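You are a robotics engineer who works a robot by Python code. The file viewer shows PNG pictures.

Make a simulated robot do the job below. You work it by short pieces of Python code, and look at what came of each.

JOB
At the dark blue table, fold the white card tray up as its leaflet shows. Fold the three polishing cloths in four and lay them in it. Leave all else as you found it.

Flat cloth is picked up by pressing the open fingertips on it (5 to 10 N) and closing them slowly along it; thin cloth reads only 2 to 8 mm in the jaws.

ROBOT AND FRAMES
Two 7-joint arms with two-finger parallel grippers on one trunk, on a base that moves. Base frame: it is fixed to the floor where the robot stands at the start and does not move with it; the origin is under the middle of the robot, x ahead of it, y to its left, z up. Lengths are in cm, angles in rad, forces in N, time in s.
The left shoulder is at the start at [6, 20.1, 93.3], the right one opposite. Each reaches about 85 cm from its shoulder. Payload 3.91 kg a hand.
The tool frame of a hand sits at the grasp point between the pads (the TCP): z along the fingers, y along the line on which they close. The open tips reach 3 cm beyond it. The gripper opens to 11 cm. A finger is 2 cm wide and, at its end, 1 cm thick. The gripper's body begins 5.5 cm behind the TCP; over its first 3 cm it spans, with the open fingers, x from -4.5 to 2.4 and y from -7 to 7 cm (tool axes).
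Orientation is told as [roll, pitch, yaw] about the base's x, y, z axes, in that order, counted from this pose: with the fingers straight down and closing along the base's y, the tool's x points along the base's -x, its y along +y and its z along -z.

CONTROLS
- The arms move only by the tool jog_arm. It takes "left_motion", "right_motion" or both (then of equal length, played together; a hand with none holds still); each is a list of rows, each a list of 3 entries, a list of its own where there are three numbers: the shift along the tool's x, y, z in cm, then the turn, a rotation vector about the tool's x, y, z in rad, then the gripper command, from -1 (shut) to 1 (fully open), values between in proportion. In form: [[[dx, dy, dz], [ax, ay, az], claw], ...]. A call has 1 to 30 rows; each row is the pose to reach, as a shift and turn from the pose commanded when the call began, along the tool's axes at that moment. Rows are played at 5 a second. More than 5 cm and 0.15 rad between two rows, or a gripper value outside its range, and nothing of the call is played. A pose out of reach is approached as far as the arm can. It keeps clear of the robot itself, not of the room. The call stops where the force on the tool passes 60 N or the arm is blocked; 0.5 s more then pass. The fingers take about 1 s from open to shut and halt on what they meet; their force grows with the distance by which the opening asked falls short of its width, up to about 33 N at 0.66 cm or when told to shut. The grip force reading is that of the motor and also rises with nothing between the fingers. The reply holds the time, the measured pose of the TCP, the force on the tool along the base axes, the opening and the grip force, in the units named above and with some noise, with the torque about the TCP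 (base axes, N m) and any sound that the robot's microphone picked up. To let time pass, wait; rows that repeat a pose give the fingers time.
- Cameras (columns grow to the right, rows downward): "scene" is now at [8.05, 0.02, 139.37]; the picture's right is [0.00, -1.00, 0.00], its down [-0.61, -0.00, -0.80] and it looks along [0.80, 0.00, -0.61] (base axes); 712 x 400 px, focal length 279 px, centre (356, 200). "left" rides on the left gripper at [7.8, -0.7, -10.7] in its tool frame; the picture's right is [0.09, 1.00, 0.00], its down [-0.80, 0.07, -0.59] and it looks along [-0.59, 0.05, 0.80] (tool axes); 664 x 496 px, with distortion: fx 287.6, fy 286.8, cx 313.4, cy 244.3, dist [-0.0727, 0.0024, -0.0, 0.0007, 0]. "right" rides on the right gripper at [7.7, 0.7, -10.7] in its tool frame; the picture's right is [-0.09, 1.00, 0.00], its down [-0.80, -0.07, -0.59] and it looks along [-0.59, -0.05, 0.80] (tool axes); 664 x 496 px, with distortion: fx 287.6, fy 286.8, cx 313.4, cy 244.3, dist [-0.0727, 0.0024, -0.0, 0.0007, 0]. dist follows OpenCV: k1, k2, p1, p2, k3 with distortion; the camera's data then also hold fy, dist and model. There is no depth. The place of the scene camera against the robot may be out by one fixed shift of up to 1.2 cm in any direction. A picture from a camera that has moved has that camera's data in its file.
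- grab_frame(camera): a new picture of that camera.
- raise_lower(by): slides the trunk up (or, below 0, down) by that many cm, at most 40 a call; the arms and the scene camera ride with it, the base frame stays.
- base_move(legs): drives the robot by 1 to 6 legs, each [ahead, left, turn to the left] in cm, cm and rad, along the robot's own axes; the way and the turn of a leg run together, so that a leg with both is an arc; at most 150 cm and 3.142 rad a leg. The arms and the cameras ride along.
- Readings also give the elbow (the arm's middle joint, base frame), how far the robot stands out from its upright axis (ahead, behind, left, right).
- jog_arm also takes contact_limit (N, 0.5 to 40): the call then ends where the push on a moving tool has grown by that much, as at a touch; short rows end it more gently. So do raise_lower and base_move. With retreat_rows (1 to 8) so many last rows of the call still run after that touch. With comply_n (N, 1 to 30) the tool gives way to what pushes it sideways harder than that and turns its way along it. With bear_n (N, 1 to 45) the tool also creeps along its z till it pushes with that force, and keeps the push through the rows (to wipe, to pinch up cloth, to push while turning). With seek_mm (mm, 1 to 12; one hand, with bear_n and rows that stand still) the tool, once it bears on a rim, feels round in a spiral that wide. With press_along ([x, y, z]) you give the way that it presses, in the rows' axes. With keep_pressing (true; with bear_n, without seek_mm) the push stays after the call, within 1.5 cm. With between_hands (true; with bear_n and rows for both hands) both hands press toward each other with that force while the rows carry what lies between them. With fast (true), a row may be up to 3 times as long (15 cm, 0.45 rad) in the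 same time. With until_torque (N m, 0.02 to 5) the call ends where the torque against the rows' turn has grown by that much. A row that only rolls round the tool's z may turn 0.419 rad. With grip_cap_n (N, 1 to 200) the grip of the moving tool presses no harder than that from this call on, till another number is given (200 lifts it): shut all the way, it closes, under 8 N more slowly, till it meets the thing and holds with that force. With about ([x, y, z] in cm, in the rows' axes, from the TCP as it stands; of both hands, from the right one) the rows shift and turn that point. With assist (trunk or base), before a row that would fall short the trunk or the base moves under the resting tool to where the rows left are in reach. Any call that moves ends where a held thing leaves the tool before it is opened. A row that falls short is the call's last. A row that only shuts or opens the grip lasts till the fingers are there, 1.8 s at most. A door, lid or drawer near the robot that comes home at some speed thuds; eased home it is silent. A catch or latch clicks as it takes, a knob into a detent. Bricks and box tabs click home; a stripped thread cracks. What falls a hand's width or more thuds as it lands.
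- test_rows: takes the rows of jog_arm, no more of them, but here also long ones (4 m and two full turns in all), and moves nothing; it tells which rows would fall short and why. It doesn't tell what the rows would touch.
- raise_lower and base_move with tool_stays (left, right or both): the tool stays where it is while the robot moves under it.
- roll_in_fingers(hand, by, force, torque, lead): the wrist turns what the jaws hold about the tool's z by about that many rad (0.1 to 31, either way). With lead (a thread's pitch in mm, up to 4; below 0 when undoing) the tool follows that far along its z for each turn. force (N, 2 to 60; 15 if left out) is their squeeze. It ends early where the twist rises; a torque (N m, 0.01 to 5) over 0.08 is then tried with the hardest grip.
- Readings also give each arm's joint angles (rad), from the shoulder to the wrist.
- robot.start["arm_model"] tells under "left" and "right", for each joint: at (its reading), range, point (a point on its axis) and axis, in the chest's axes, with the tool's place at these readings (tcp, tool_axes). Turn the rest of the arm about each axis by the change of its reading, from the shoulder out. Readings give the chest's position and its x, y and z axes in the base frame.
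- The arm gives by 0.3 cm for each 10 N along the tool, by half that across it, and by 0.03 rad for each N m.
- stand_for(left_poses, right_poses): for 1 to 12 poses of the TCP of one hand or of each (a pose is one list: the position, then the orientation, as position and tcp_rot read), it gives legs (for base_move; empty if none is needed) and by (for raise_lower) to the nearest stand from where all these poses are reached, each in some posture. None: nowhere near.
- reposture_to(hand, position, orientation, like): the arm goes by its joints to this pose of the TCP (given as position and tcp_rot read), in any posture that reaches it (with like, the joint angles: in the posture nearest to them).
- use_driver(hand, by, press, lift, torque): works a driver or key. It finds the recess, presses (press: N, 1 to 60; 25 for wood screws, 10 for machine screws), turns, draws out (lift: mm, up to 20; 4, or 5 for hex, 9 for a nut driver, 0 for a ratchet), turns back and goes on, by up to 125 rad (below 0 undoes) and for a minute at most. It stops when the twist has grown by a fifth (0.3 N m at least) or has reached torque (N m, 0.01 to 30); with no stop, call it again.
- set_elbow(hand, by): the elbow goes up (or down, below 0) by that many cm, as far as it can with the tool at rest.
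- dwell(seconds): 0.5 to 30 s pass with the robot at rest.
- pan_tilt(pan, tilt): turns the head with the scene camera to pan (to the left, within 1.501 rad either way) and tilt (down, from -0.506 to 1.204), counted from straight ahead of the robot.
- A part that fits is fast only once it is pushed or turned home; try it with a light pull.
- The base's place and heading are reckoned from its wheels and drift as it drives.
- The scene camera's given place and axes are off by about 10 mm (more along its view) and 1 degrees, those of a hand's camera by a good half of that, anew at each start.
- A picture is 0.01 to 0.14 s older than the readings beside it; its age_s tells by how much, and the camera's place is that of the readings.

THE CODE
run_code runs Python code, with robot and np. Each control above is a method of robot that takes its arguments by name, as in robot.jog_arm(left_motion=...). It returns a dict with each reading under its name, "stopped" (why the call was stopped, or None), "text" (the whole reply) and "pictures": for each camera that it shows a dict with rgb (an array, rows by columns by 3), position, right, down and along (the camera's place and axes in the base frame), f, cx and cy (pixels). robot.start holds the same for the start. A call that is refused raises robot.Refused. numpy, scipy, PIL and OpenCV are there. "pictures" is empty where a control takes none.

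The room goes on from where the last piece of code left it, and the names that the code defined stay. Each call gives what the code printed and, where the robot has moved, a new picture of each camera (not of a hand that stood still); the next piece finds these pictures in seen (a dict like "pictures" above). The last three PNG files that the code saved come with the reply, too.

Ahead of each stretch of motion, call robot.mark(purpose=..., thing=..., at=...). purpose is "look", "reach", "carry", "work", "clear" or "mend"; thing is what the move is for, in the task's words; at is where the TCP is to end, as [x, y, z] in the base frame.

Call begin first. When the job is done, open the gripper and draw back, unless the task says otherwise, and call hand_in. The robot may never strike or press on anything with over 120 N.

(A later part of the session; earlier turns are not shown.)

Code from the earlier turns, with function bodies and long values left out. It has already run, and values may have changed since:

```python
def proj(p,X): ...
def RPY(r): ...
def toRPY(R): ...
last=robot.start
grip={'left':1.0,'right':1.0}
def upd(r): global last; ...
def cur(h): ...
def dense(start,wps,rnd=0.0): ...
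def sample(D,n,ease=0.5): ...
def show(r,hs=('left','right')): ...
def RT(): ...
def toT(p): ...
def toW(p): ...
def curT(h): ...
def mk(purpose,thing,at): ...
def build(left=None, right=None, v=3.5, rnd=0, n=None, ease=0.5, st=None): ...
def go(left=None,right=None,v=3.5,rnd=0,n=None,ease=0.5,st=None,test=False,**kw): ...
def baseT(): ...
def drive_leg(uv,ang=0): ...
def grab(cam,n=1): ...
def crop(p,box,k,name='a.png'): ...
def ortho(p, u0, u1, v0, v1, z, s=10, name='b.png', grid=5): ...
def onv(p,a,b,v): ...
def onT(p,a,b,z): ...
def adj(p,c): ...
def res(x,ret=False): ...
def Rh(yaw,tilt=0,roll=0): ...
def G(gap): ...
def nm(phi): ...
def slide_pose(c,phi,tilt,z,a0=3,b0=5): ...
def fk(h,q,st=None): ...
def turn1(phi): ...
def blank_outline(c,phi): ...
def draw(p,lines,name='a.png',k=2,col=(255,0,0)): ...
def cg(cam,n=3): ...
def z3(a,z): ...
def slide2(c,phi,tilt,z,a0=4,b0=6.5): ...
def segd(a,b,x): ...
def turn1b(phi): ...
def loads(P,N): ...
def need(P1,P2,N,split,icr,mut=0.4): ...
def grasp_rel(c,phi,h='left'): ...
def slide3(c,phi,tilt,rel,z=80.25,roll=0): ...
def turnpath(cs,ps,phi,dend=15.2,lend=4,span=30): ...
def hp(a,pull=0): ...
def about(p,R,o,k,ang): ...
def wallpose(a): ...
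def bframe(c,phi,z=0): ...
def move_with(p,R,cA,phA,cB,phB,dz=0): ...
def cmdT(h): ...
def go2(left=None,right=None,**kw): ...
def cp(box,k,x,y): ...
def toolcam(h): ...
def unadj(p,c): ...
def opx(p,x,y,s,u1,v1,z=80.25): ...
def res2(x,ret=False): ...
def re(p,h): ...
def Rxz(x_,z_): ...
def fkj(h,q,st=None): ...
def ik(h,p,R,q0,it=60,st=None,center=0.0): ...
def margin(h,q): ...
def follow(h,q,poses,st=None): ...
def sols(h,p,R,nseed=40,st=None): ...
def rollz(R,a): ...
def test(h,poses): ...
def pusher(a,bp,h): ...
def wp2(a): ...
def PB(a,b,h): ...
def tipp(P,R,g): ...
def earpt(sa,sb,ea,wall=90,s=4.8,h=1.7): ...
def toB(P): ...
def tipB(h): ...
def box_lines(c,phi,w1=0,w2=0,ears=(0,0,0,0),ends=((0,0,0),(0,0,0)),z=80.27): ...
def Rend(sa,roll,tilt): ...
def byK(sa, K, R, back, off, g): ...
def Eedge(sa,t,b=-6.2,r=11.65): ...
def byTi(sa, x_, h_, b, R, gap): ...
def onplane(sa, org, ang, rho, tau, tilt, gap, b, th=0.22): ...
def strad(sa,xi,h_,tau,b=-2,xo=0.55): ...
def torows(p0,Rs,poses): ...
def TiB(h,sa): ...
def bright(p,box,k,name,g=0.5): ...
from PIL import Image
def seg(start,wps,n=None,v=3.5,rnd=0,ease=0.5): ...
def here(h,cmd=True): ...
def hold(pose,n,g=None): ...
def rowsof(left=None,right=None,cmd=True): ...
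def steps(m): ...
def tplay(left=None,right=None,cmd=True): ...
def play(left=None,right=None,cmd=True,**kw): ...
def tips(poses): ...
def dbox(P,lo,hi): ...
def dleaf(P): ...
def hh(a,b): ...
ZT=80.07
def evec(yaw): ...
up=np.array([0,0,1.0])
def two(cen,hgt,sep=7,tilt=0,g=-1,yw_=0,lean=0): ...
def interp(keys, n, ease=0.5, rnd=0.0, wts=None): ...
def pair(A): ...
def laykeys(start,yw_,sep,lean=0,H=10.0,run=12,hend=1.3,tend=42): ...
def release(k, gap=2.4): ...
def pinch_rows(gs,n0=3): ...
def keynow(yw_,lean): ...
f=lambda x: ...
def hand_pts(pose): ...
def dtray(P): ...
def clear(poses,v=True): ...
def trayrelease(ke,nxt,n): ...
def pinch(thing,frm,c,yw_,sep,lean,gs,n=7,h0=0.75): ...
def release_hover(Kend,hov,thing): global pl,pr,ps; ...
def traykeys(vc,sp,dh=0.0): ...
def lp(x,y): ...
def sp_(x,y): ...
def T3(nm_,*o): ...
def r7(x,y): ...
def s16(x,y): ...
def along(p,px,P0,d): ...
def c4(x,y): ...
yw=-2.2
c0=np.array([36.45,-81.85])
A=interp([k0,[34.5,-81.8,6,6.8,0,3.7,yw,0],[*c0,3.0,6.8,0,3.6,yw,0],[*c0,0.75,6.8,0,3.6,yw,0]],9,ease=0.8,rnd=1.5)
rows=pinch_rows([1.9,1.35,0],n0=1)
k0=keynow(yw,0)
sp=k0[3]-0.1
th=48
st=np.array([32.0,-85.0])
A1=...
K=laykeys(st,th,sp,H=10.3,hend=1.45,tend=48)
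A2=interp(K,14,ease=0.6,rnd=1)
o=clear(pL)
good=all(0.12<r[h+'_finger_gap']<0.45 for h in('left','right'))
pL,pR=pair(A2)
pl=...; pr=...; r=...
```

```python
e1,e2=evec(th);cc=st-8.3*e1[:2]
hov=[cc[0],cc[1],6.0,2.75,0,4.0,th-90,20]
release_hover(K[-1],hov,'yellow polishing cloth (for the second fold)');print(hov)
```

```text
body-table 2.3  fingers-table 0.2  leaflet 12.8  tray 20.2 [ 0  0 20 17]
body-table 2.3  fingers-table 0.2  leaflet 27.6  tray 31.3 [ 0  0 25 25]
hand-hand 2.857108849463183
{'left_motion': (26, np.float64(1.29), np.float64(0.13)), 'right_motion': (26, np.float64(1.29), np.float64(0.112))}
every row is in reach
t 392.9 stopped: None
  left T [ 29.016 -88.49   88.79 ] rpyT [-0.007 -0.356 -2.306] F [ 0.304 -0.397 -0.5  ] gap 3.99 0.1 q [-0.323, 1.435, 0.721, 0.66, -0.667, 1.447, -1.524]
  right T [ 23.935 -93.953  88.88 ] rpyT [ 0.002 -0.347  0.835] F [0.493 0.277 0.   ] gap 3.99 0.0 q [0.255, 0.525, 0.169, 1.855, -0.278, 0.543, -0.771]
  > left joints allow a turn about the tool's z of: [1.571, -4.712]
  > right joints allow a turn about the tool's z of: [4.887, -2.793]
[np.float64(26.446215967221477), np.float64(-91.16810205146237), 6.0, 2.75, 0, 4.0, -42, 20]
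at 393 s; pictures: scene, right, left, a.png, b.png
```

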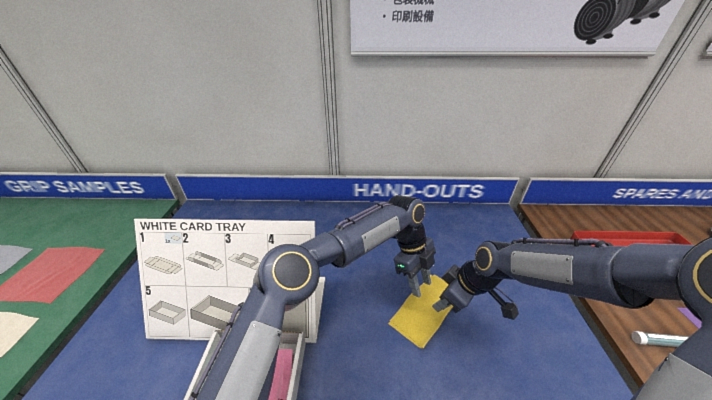

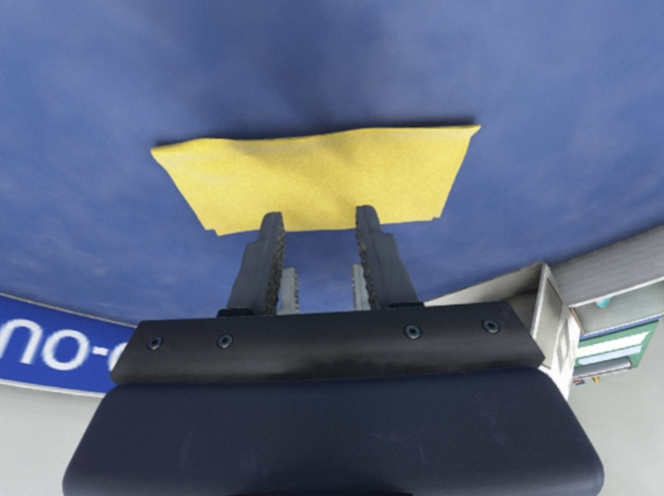

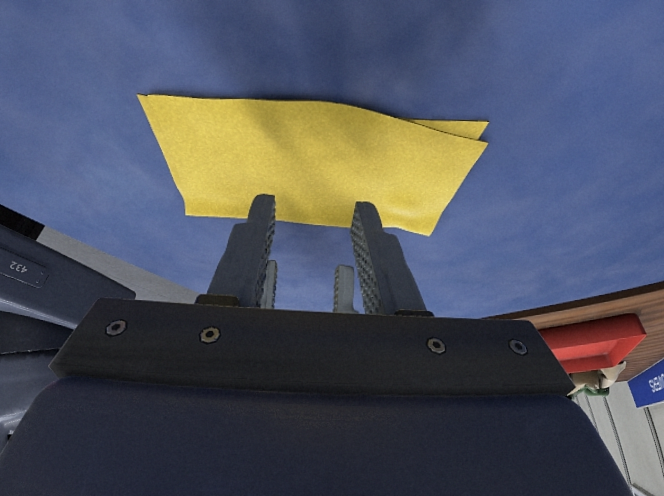

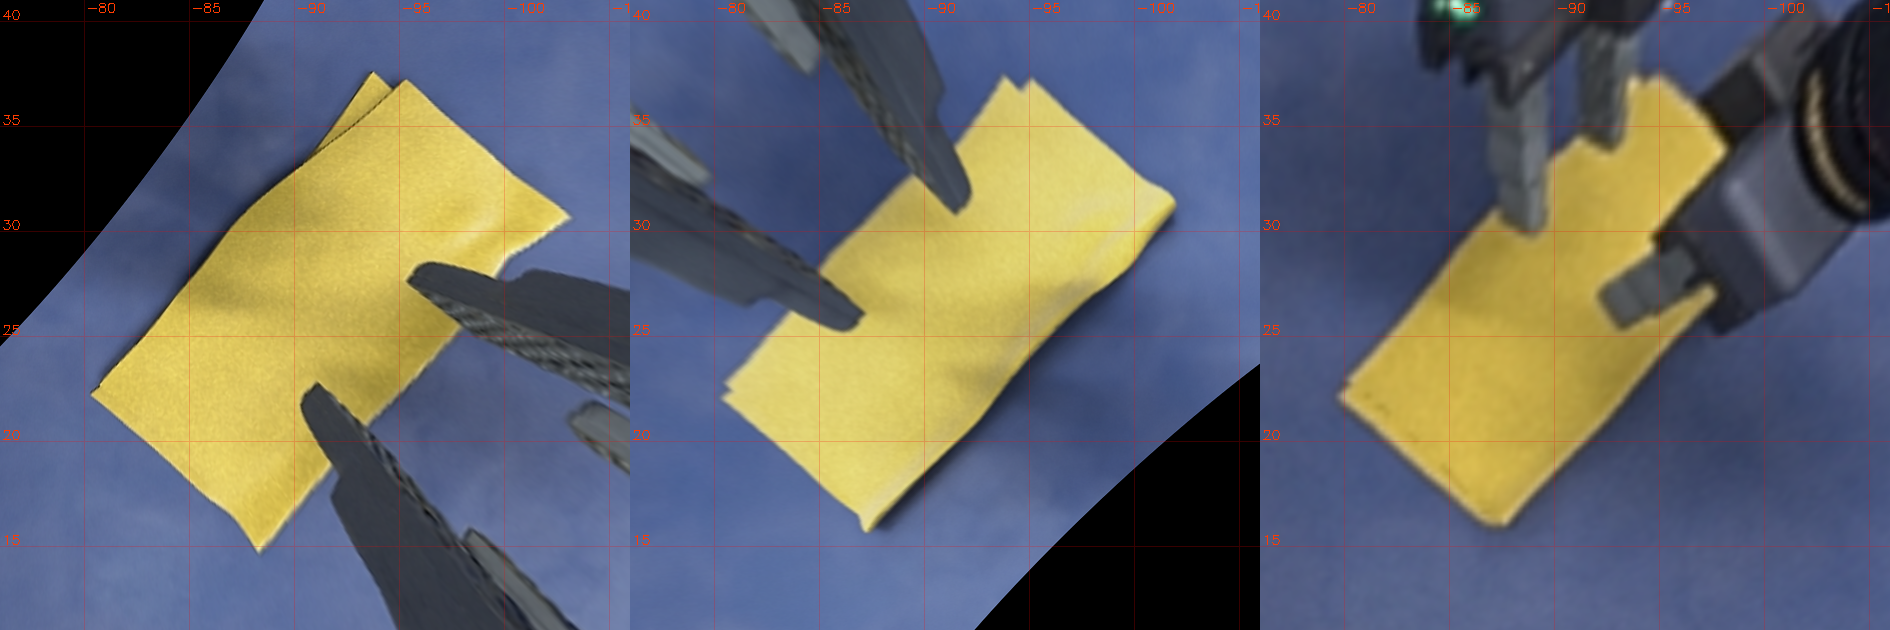

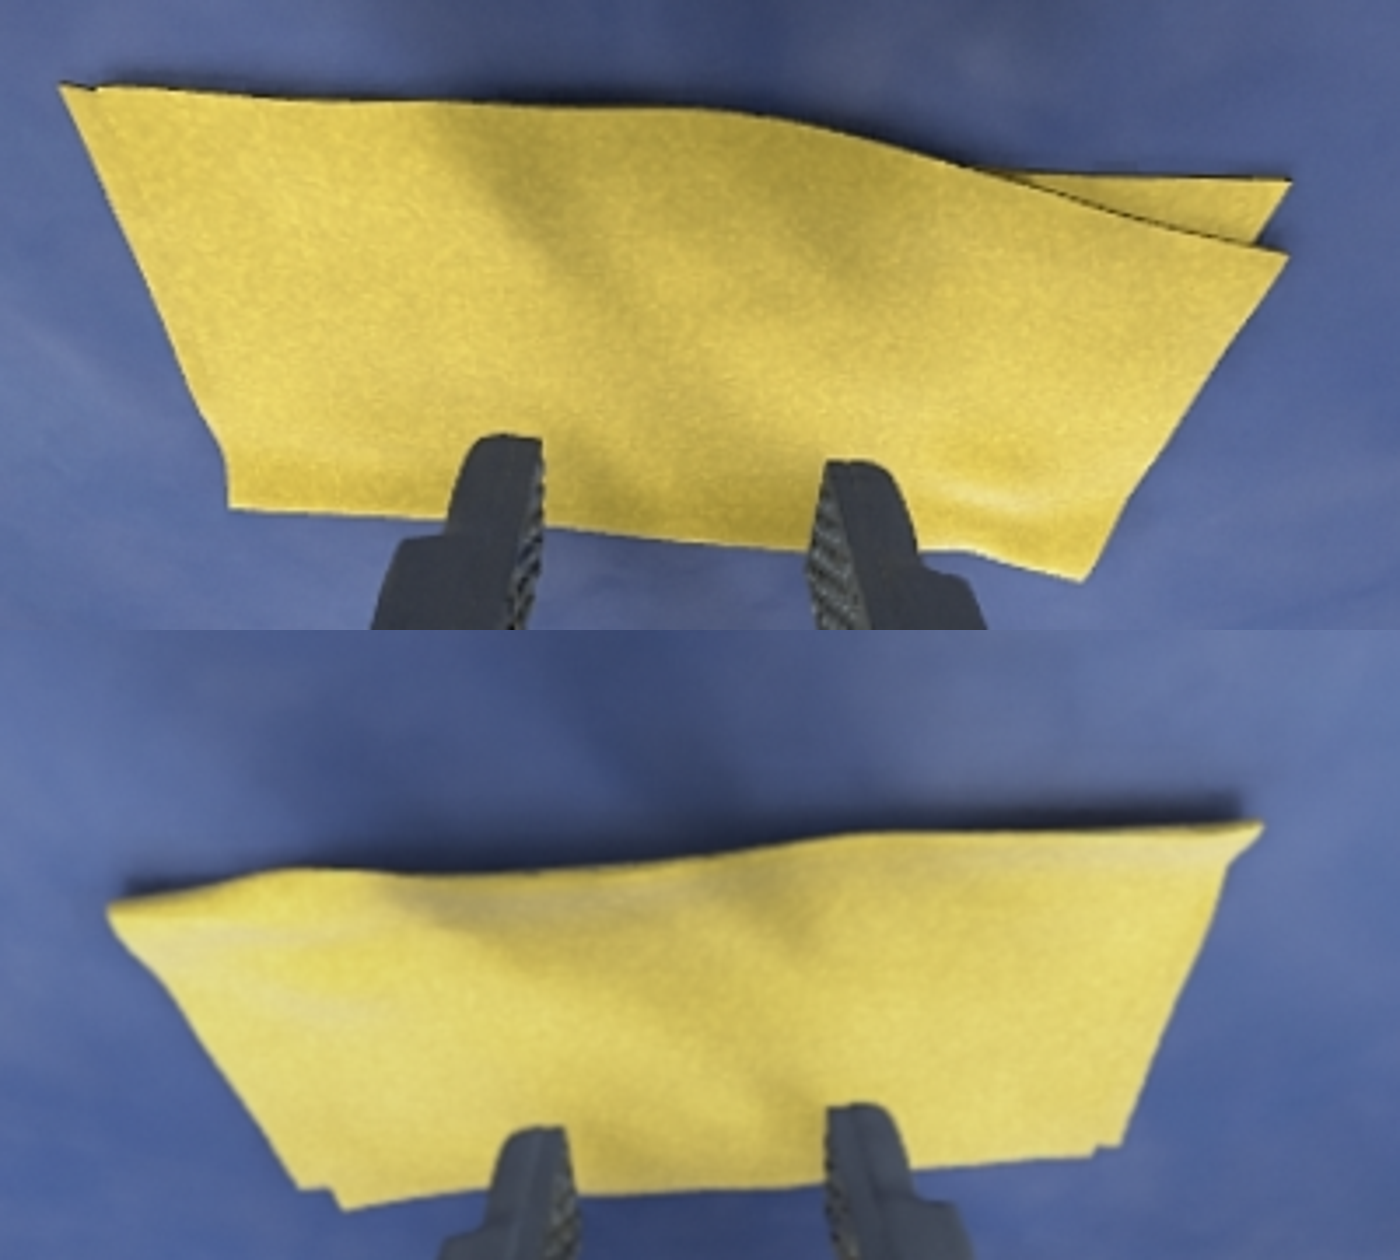

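```python
y2=-43.4;c2=np.array([26.65,-91.15])
r=pinch('yellow polishing cloth (second fold)',hov,c2,y2,2.9,20,[4.0,3.65,3.3,2.9,2.4],n=4,h0=1.1)
grip['left']=grip['right']=G(2.4)
```

```text
body-table 8.3  fingers-table 0.8  leaflet 16.4  tray 23.7 [3 3 1 3]
body-table 8.3  fingers-table 0.8  leaflet 27.0  tray 30.2 [3 3 3 3]
{'left_motion': (4, np.float64(1.64), np.float64(0.01)), 'right_motion': (4, np.float64(1.63), np.float64(0.008))}
every row is in reach
t 394.1 stopped: None
  left T [ 29.409 -88.237  84.02 ] rpyT [ 0.    -0.344 -2.322] F [ 0.813 -0.435  0.3  ] gap 3.99 0.1 q [-0.3, 1.501, 0.693, 0.663, -0.686, 1.375, -1.564]
  right T [ 23.942 -93.965  83.99 ] rpyT [ 0.003 -0.353  0.816] F [ 0.412 -0.012  0.1  ] gap 3.99 0.1 q [0.267, 0.634, 0.129, 1.873, -0.305, 0.403, -0.763]
  > left joints allow a turn about the tool's z of: [1.396, -4.887]
  > right joints allow a turn about the tool's z of: [4.887, -2.967]
t 396.7 stopped: None
  left T [ 29.19  -88.425  83.35 ] rpyT [ 0.003 -0.346 -2.322] F [-0.154  0.562  6.7  ] gap 2.27 0.5 q [-0.298, 1.51, 0.688, 0.672, -0.686, 1.354, -1.562]
  right T [ 24.276 -93.737  83.3  ] rpyT [ 0.003 -0.354  0.814] F [ 0.786 -0.532  7.4  ] gap 2.27 0.1 q [0.262, 0.66, 0.122, 1.859, -0.311, 0.391, -0.756]
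  > left joints allow a turn about the tool's z of: [1.396, -4.887]
  > right joints allow a turn about the tool's z of: [4.887, -2.967]
at 397 s; pictures: scene, right, left, a.png, b.png
```

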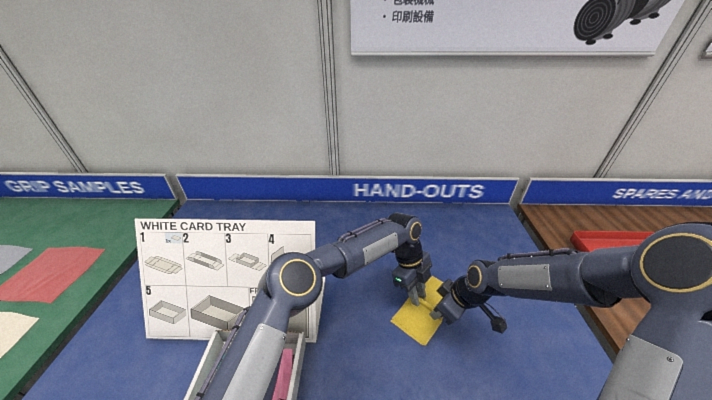

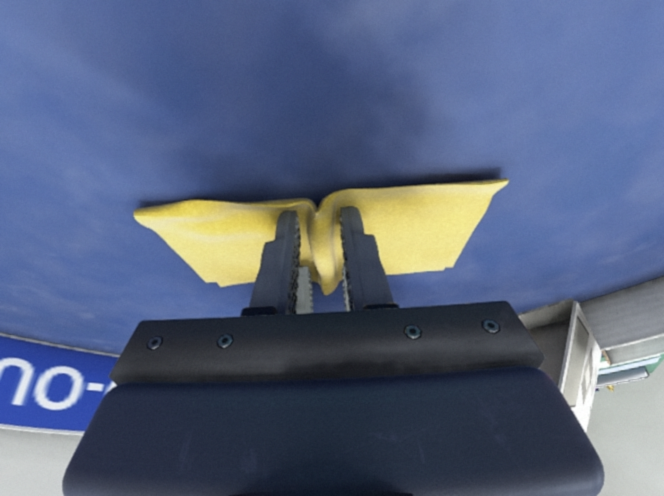

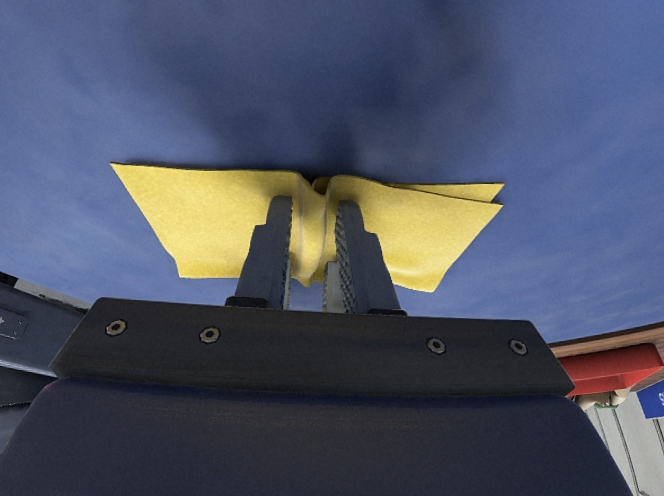

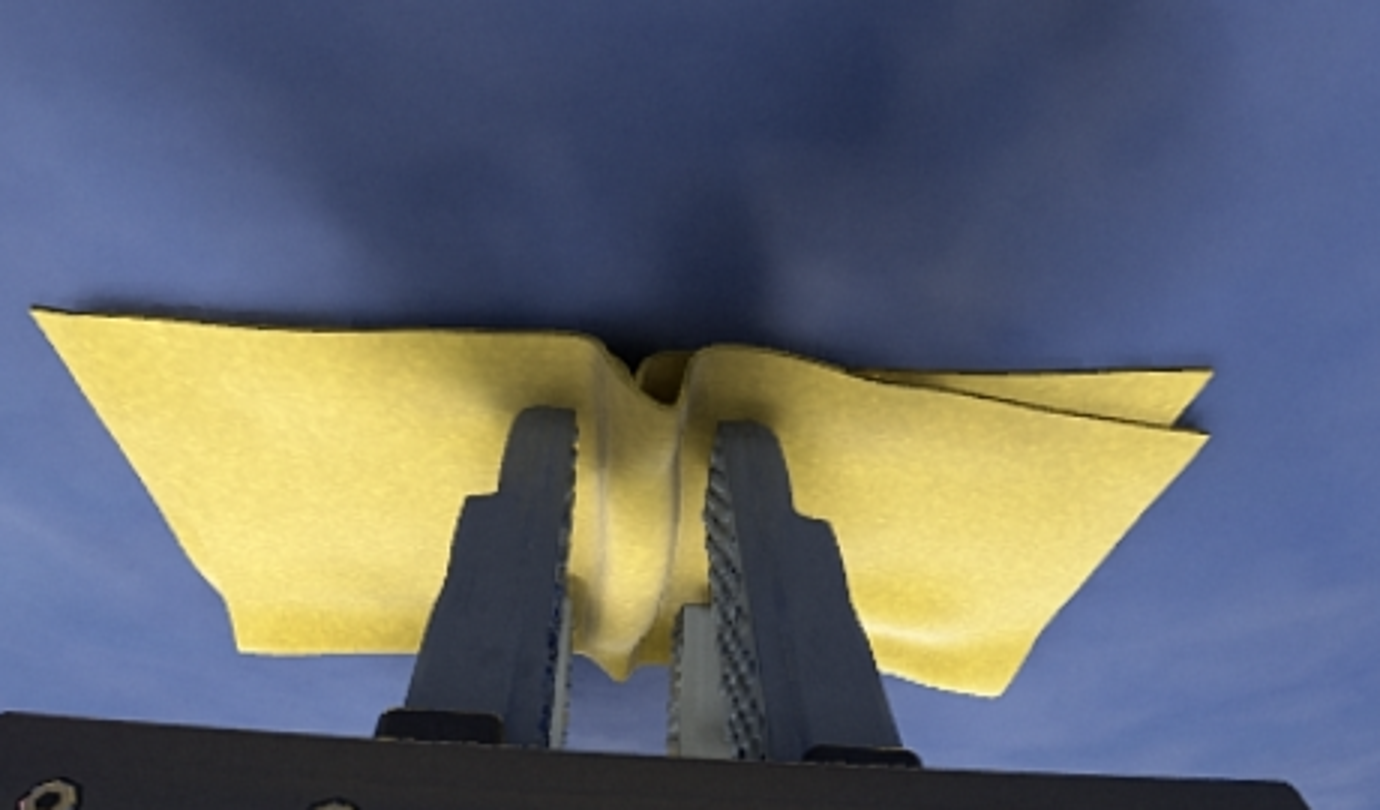

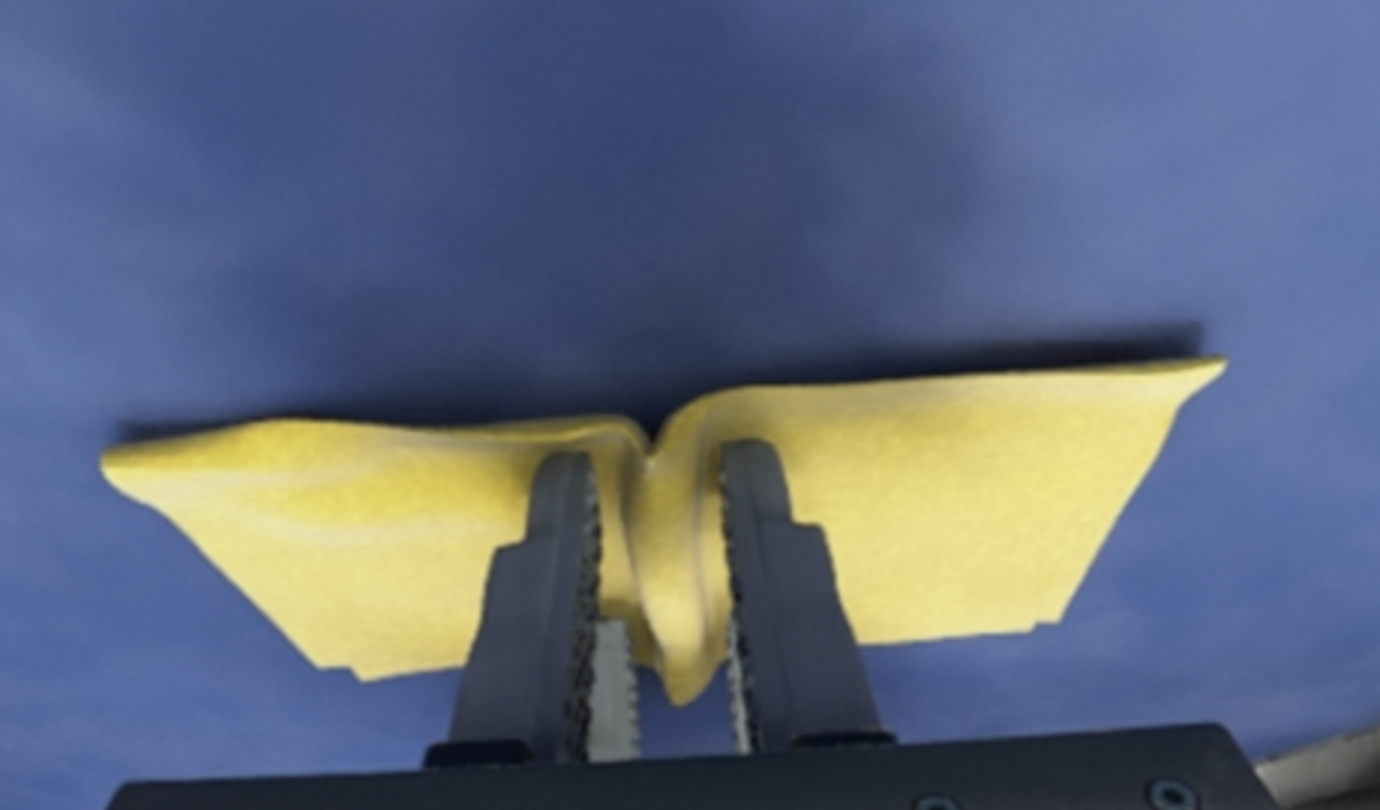

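```python
rows=pinch_rows([1.85,1.3,0],n0=1)
r=upd(robot.jog_arm(left_motion=rows,right_motion=rows,bear_n=7));show(r);grip['left']=grip['right']=-1
pl=cg('left',3);pr=cg('right',3)
Image.fromarray(np.vstack([np.array(Image.fromarray(p['rgb']).crop((110,140,530,310)).resize((1260,510),Image.BICUBIC)) for p in(pl,pr)])).save('c.png')
k0=keynow(y2,20);print(np.round(k0,2));sp=k0[3]-0.1
kb=[k0[0]-2.5,k0[1]+2,13.0,sp,0,0,y2+6,20]
A=interp([k0,[k0[0],k0[1],8.5,sp,0,0,y2,20],kb],12,ease=0.9,rnd=2)
pL,pR=pair(A);clear(pL)
good=all(0.2<r[h+'_finger_gap']<0.9 and r[h+'_finger_force']>12 for h in('left','right'))
if good and tplay(left=pL,right=pR):
    mk('work','yellow polishing cloth (second fold)',pL[-1][0])
    r=play(left=pL,right=pR)
    pl=cg('left',3);pr=cg('right',3)
    crop(pl,(200,40,440,330),4,'a.png');crop(pr,(200,40,440,330),4,'b.png')
```

```text
t 399.2 stopped: None
  left T [ 29.158 -88.426  83.35 ] rpyT [-0.002 -0.344 -2.325] F [-0.05   1.676  8.2  ] gap 0.8 25.1 q [-0.304, 1.513, 0.686, 0.66, -0.684, 1.365, -1.567]
  right T [ 24.264 -93.702  83.3  ] rpyT [-0.002 -0.354  0.813] F [-0.177 -0.262  6.9  ] gap 0.82 24.5 q [0.255, 0.66, 0.117, 1.862, -0.312, 0.384, -0.749]
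  > left joints allow a turn about the tool's z of: [1.396, -4.887]
  > right joints allow a turn about the tool's z of: [4.887, -2.967]
[ 26.72 -91.06   0.44   2.57   0.     0.   -43.4   20.  ]
body-table 7.9  fingers-table 0.4  leaflet 12.4  tray 23.7 [ 0  0 11  0]
{'left_motion': (12, np.float64(1.7), np.float64(0.026)), 'right_motion': (12, np.float64(1.7), np.float64(0.026))}
every row is in reach
t 401.9 stopped: None
  left T [ 26.326 -86.19   95.84 ] rpyT [ 0.003 -0.346 -2.226] F [ 0.562  0.154 -0.6  ] gap 0.78 24.3 q [-0.278, 1.206, 0.712, 0.92, -0.597, 1.403, -1.356]
  right T [ 22.087 -91.836  95.84 ] rpyT [ 0.009 -0.349  0.917] F [ 0.62  -0.381 -0.3  ] gap 0.8 24.3 q [0.216, 0.368, 0.239, 1.857, -0.223, 0.73, -0.803]
  > left joints allow a turn about the tool's z of: [1.745, -4.712]
  > right joints allow a turn about the tool's z of: [4.887, -2.967]
at 403 s; pictures: scene, right, left, c.png, a.png, b.png
```

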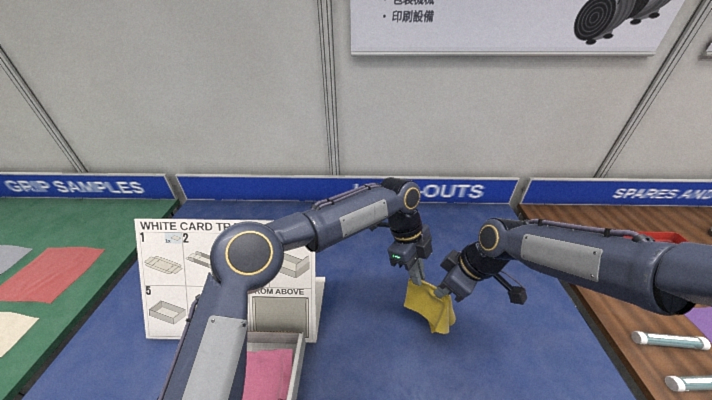

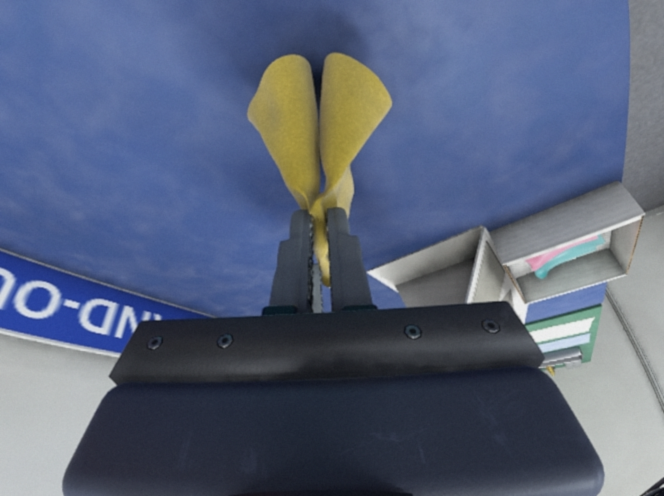

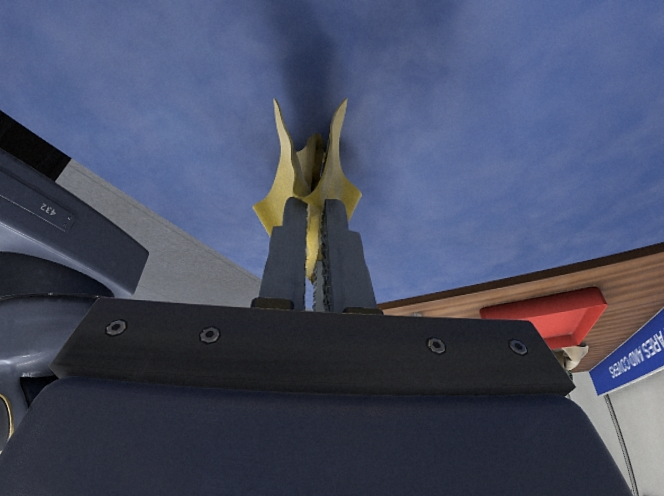

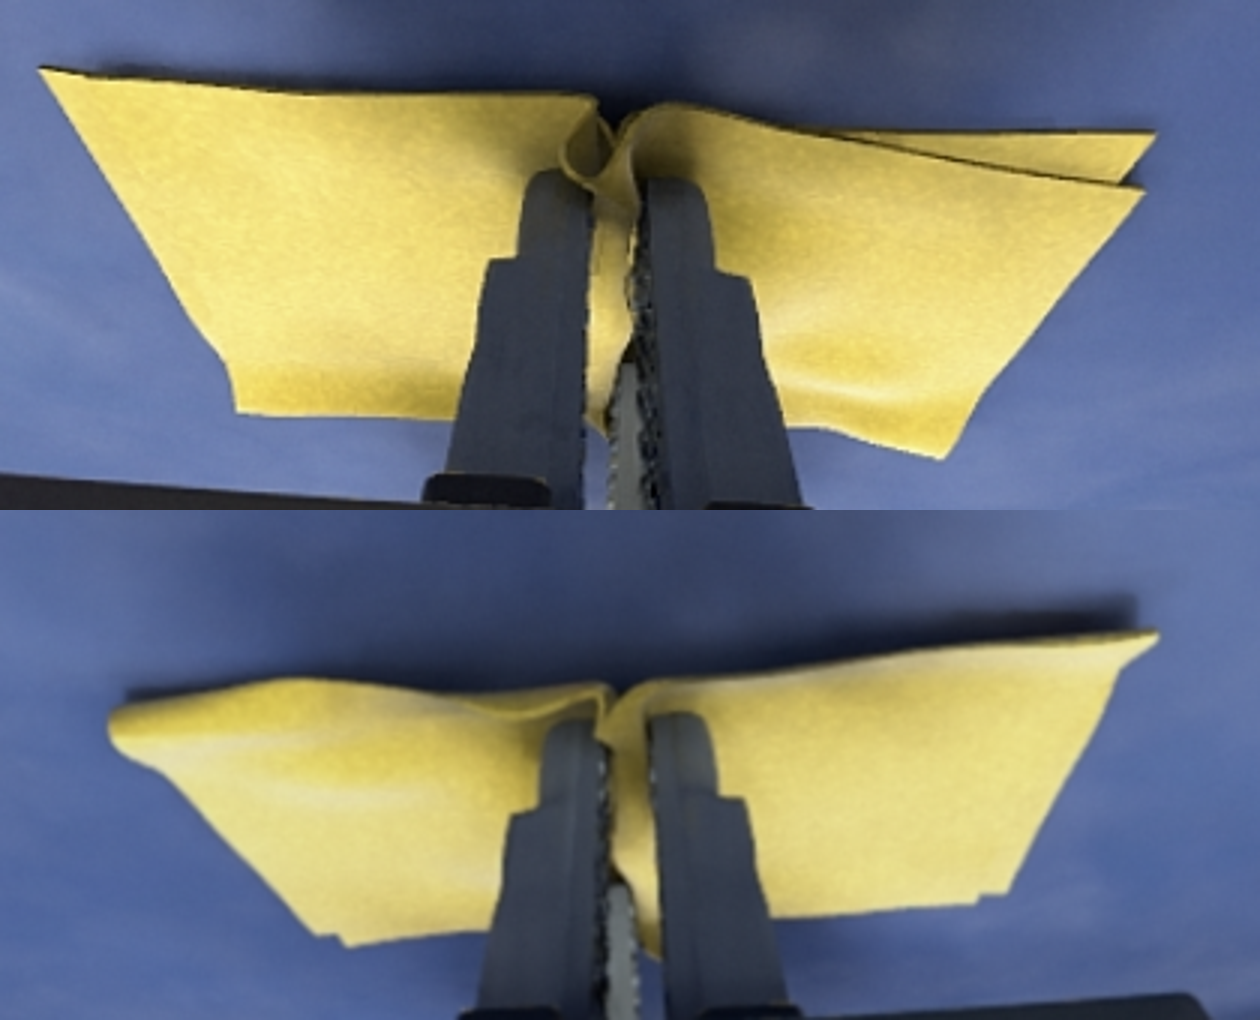

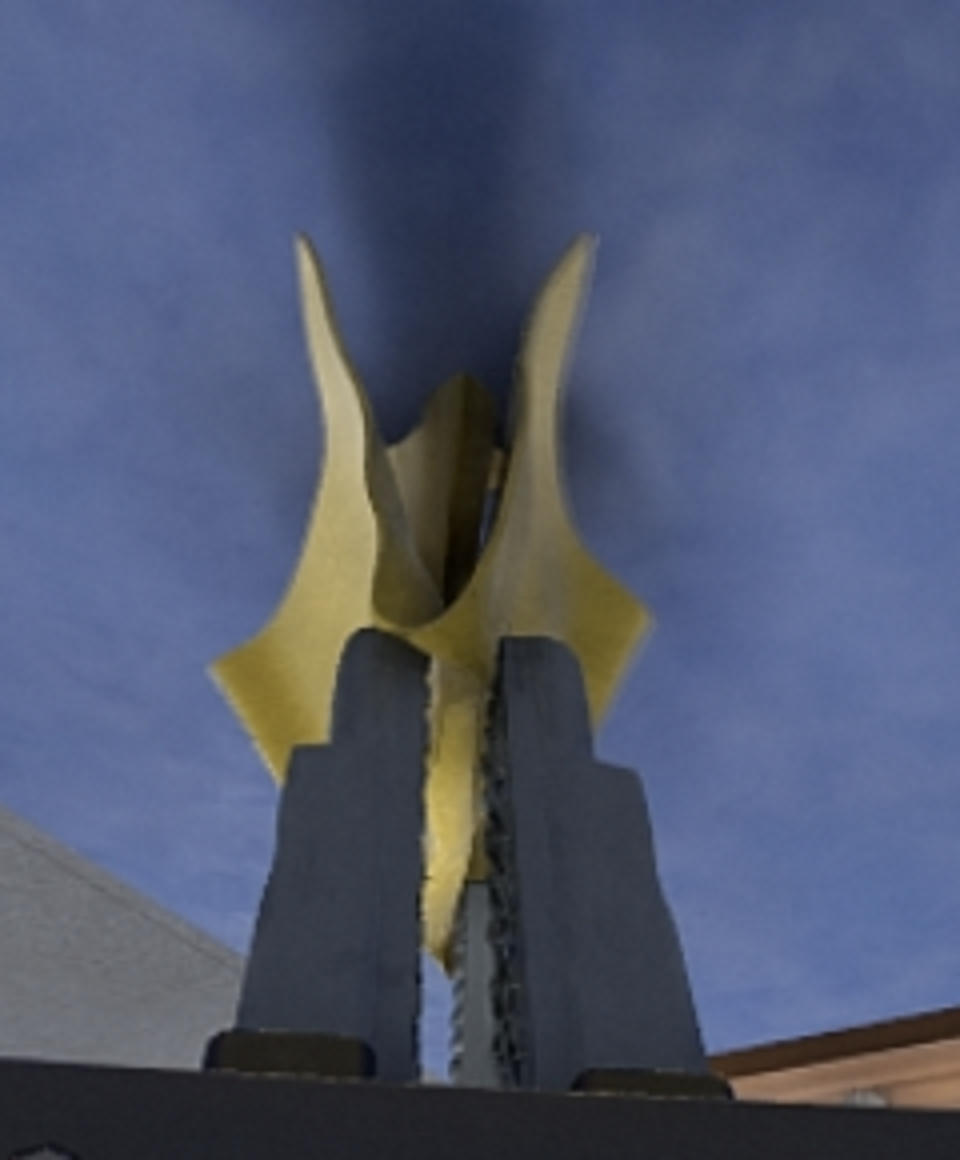

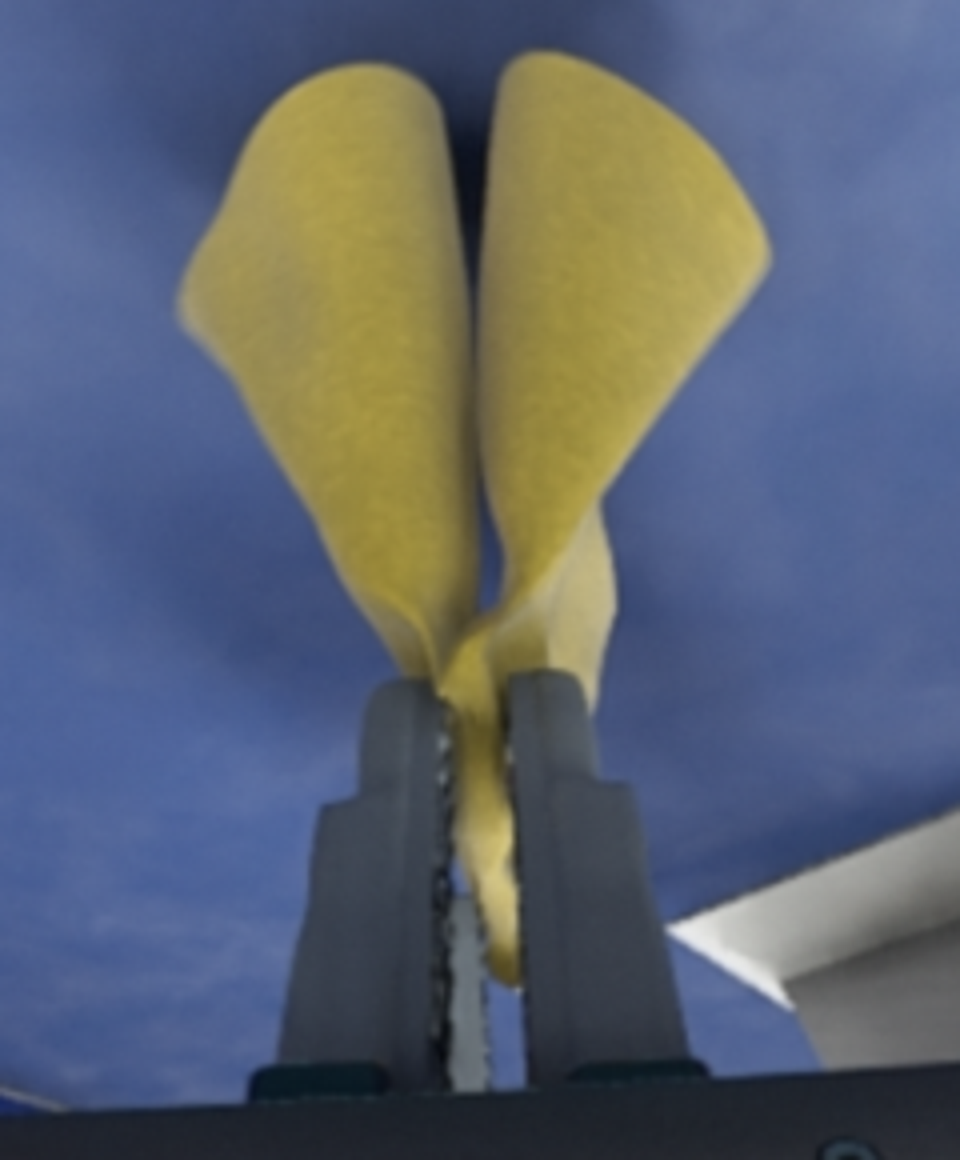

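```python
import inspect
ps=cg('scene',5);pl=cg('left',3);pr=cg('right',3)
c=proj(ps,toW(np.array([24.2,-89.1,88.])))[0];print(c)
x,y=int(c[0]),int(c[1])
crop(ps,(x-70,y-70,x+70,y+60),8,'a.png')
Image.fromarray(pl['rgb']).resize((1328,992),Image.BICUBIC).save('b.png')
Image.fromarray(pr['rgb']).resize((1328,992),Image.BICUBIC).save('c.png')
print(last['text'])
```

```text
[427.103 298.584]
t: 401.9
left_position: [88.79, -71.1, 95.84]
left_tcp_rot: [0.003, -0.346, -1.953]
left_wrist_force: [0.5, 0.3, -0.6]
left_wrist_torque: [-0.09, 0.08, -0.02]
left_finger_gap: 0.78
left_finger_force: 24.3
left_joint angles: [-0.278, 1.206, 0.712, 0.92, -0.597, 1.403, -1.356]
left_elbow: [66.1, -46.1, 117.8]
right_position: [86.23, -77.68, 95.84]
right_tcp_rot: [0.009, -0.349, 1.19]
right_wrist_force: [0.7, -0.2, -0.3]
right_wrist_torque: [0.05, 0.09, 0.03]
right_finger_gap: 0.8
right_finger_force: 24.3
right_joint angles: [0.216, 0.368, 0.239, 1.857, -0.223, 0.73, -0.803]
right_elbow: [61.7, -98.8, 132.2]
left joints allow a turn about the tool's z of: [1.745, -4.712]
right joints allow a turn about the tool's z of: [4.887, -2.967]
trunk travel left (down, up): [-47.9, 11.1]
robot x, y, heading: [35.4, -71.61, 0.275]
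stands out: [62.0, 29.0, 29.0, 40.0]
chest position: [35.69, -71.5, 103.45]
chest axes: [[0.9626, 0.2709, -0.0022], [-0.2709, 0.9626, 0.0008], [0.0023, -0.0002, 1.0]]
head pan, tilt: [0.0, 0.649]
at 403 s; pictures: a.png, b.png, c.png
```

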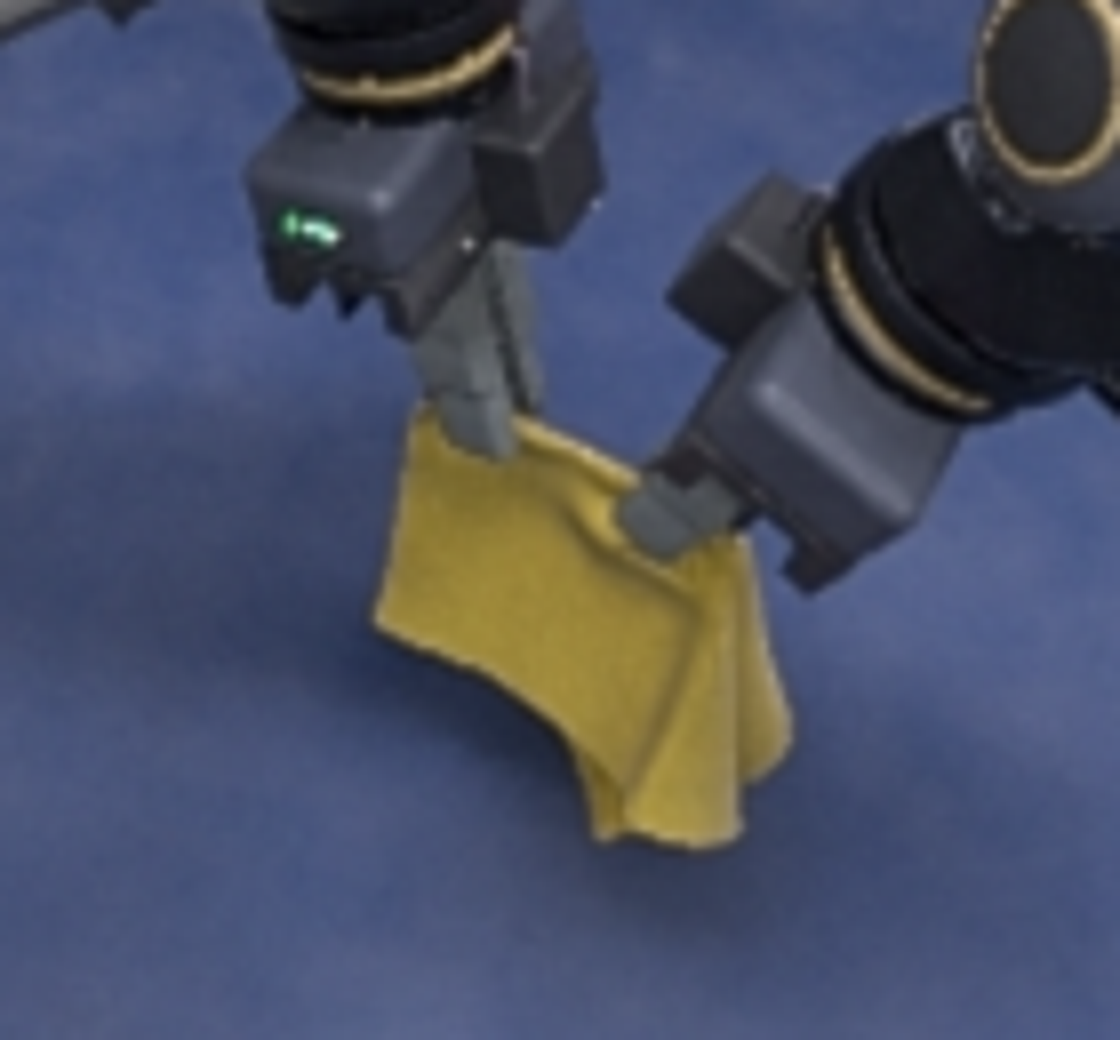

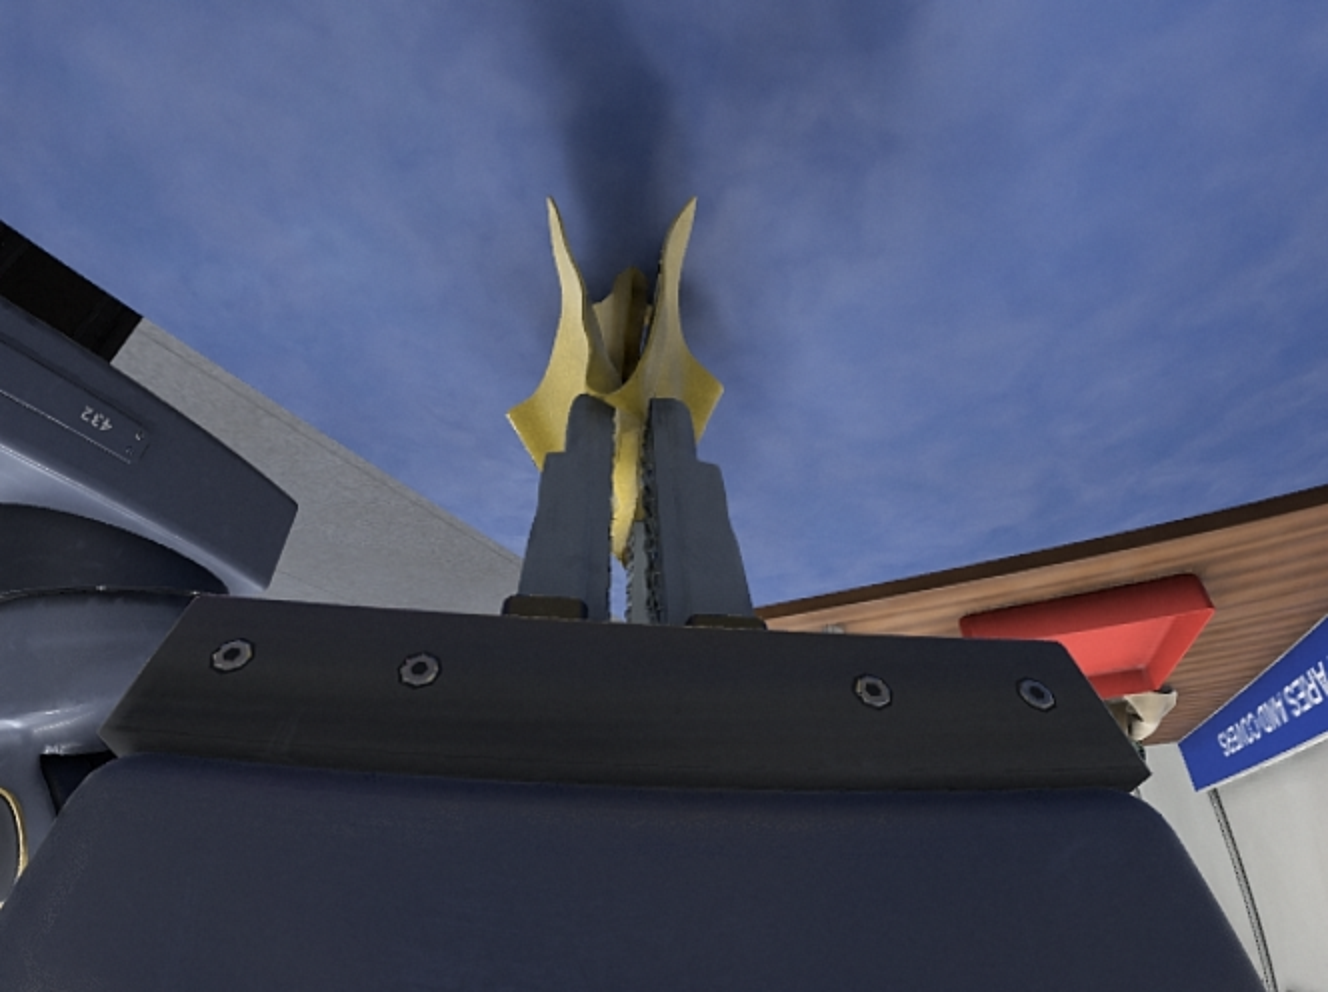

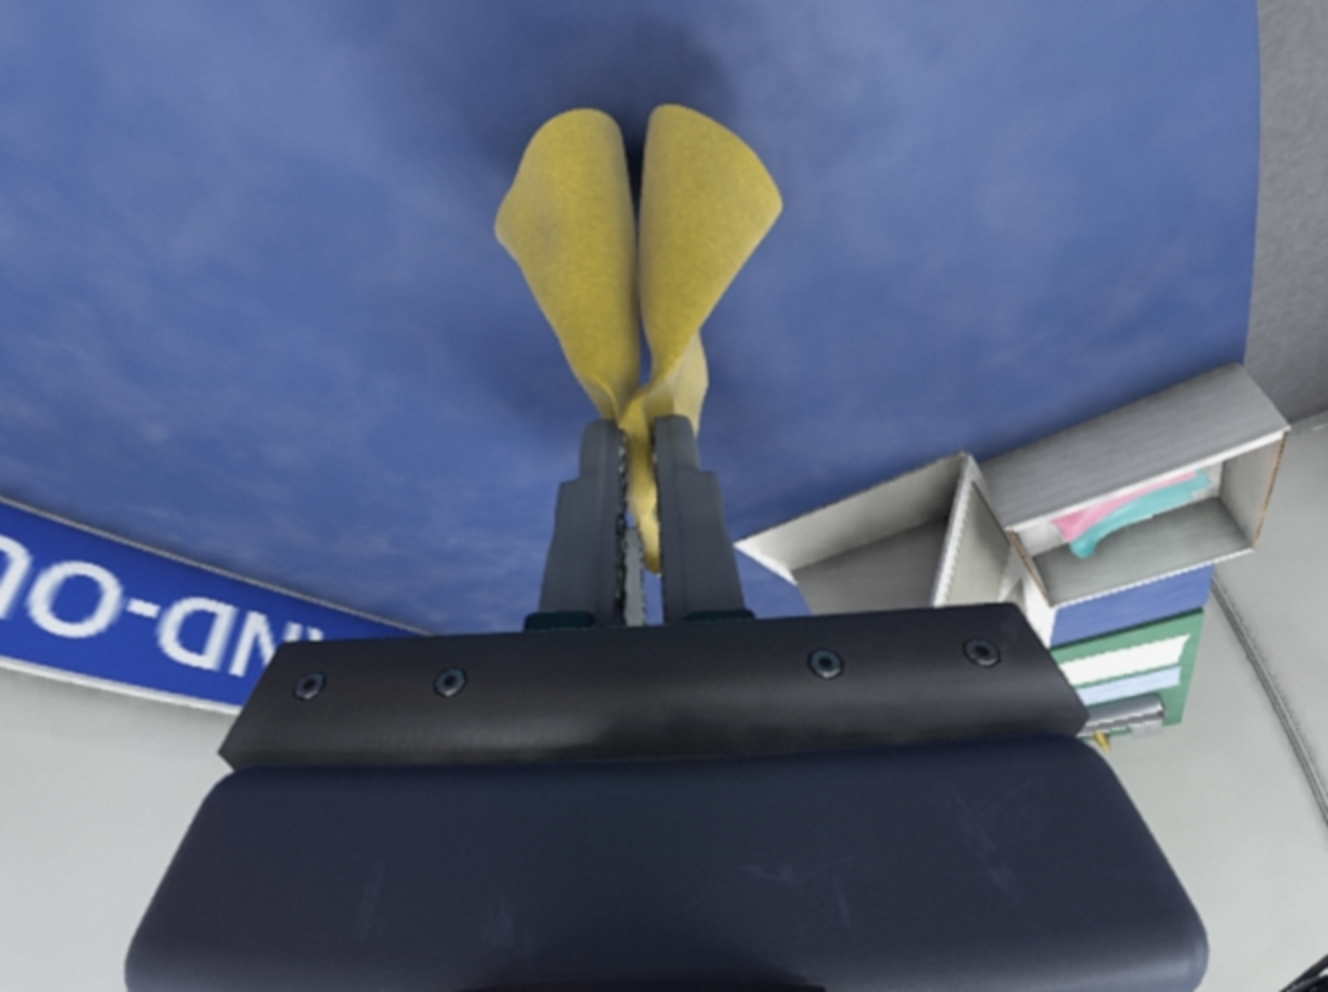

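```python
e1,e2=evec(-37.4);c0=np.array([24.2,-89.1,ZT+13])
def CF(X): d=X-c0;return np.round([d@e1,d@e2,d[2]],1)
S=lambda a,b:(ps,427-70+a/8,298-70+b/8)
print(CF(T3('near corner',(pl,549/2,197/2),S(375,622))))
print(CF(T3('near cone',(pl,507/2,413/2),(pr,782/2,207/2),S(625,795))))
print(CF(T3('far cone',(pl,723/2,388/2),(pr,497/2,228/2))))
print(CF(T3('inner low',(pl,630/2,268/2),S(595,840))))
print(CF(T3('cone bottom',(pr,665/2,104/2),S(742,832))))
crop(pl,(240,80,380,300),6,'a.png');crop(pr,(240,40,400,300),5,'b.png')
```

```text
near corner [ 24.33  -83.927  84.771] [0.2, 0.2]
[-3.   4.2 -8.3]
near cone [ 17.386 -90.092  86.353] [0.07, 0.41, 0.42]
[-4.8 -4.9 -6.7]
far cone [ 25.133 -95.347  84.423] [0.13, 0.13]
[ 4.5 -4.4 -8.6]
inner low [ 21.775 -91.95   76.45 ] [0.56, 0.56]
[ -0.2  -3.7 -16.6]
cone bottom [ 18.353 -94.013  83.248] [0.07, 0.07]
[-1.7 -7.5 -9.8]
at 403 s; pictures: a.png, b.png
```

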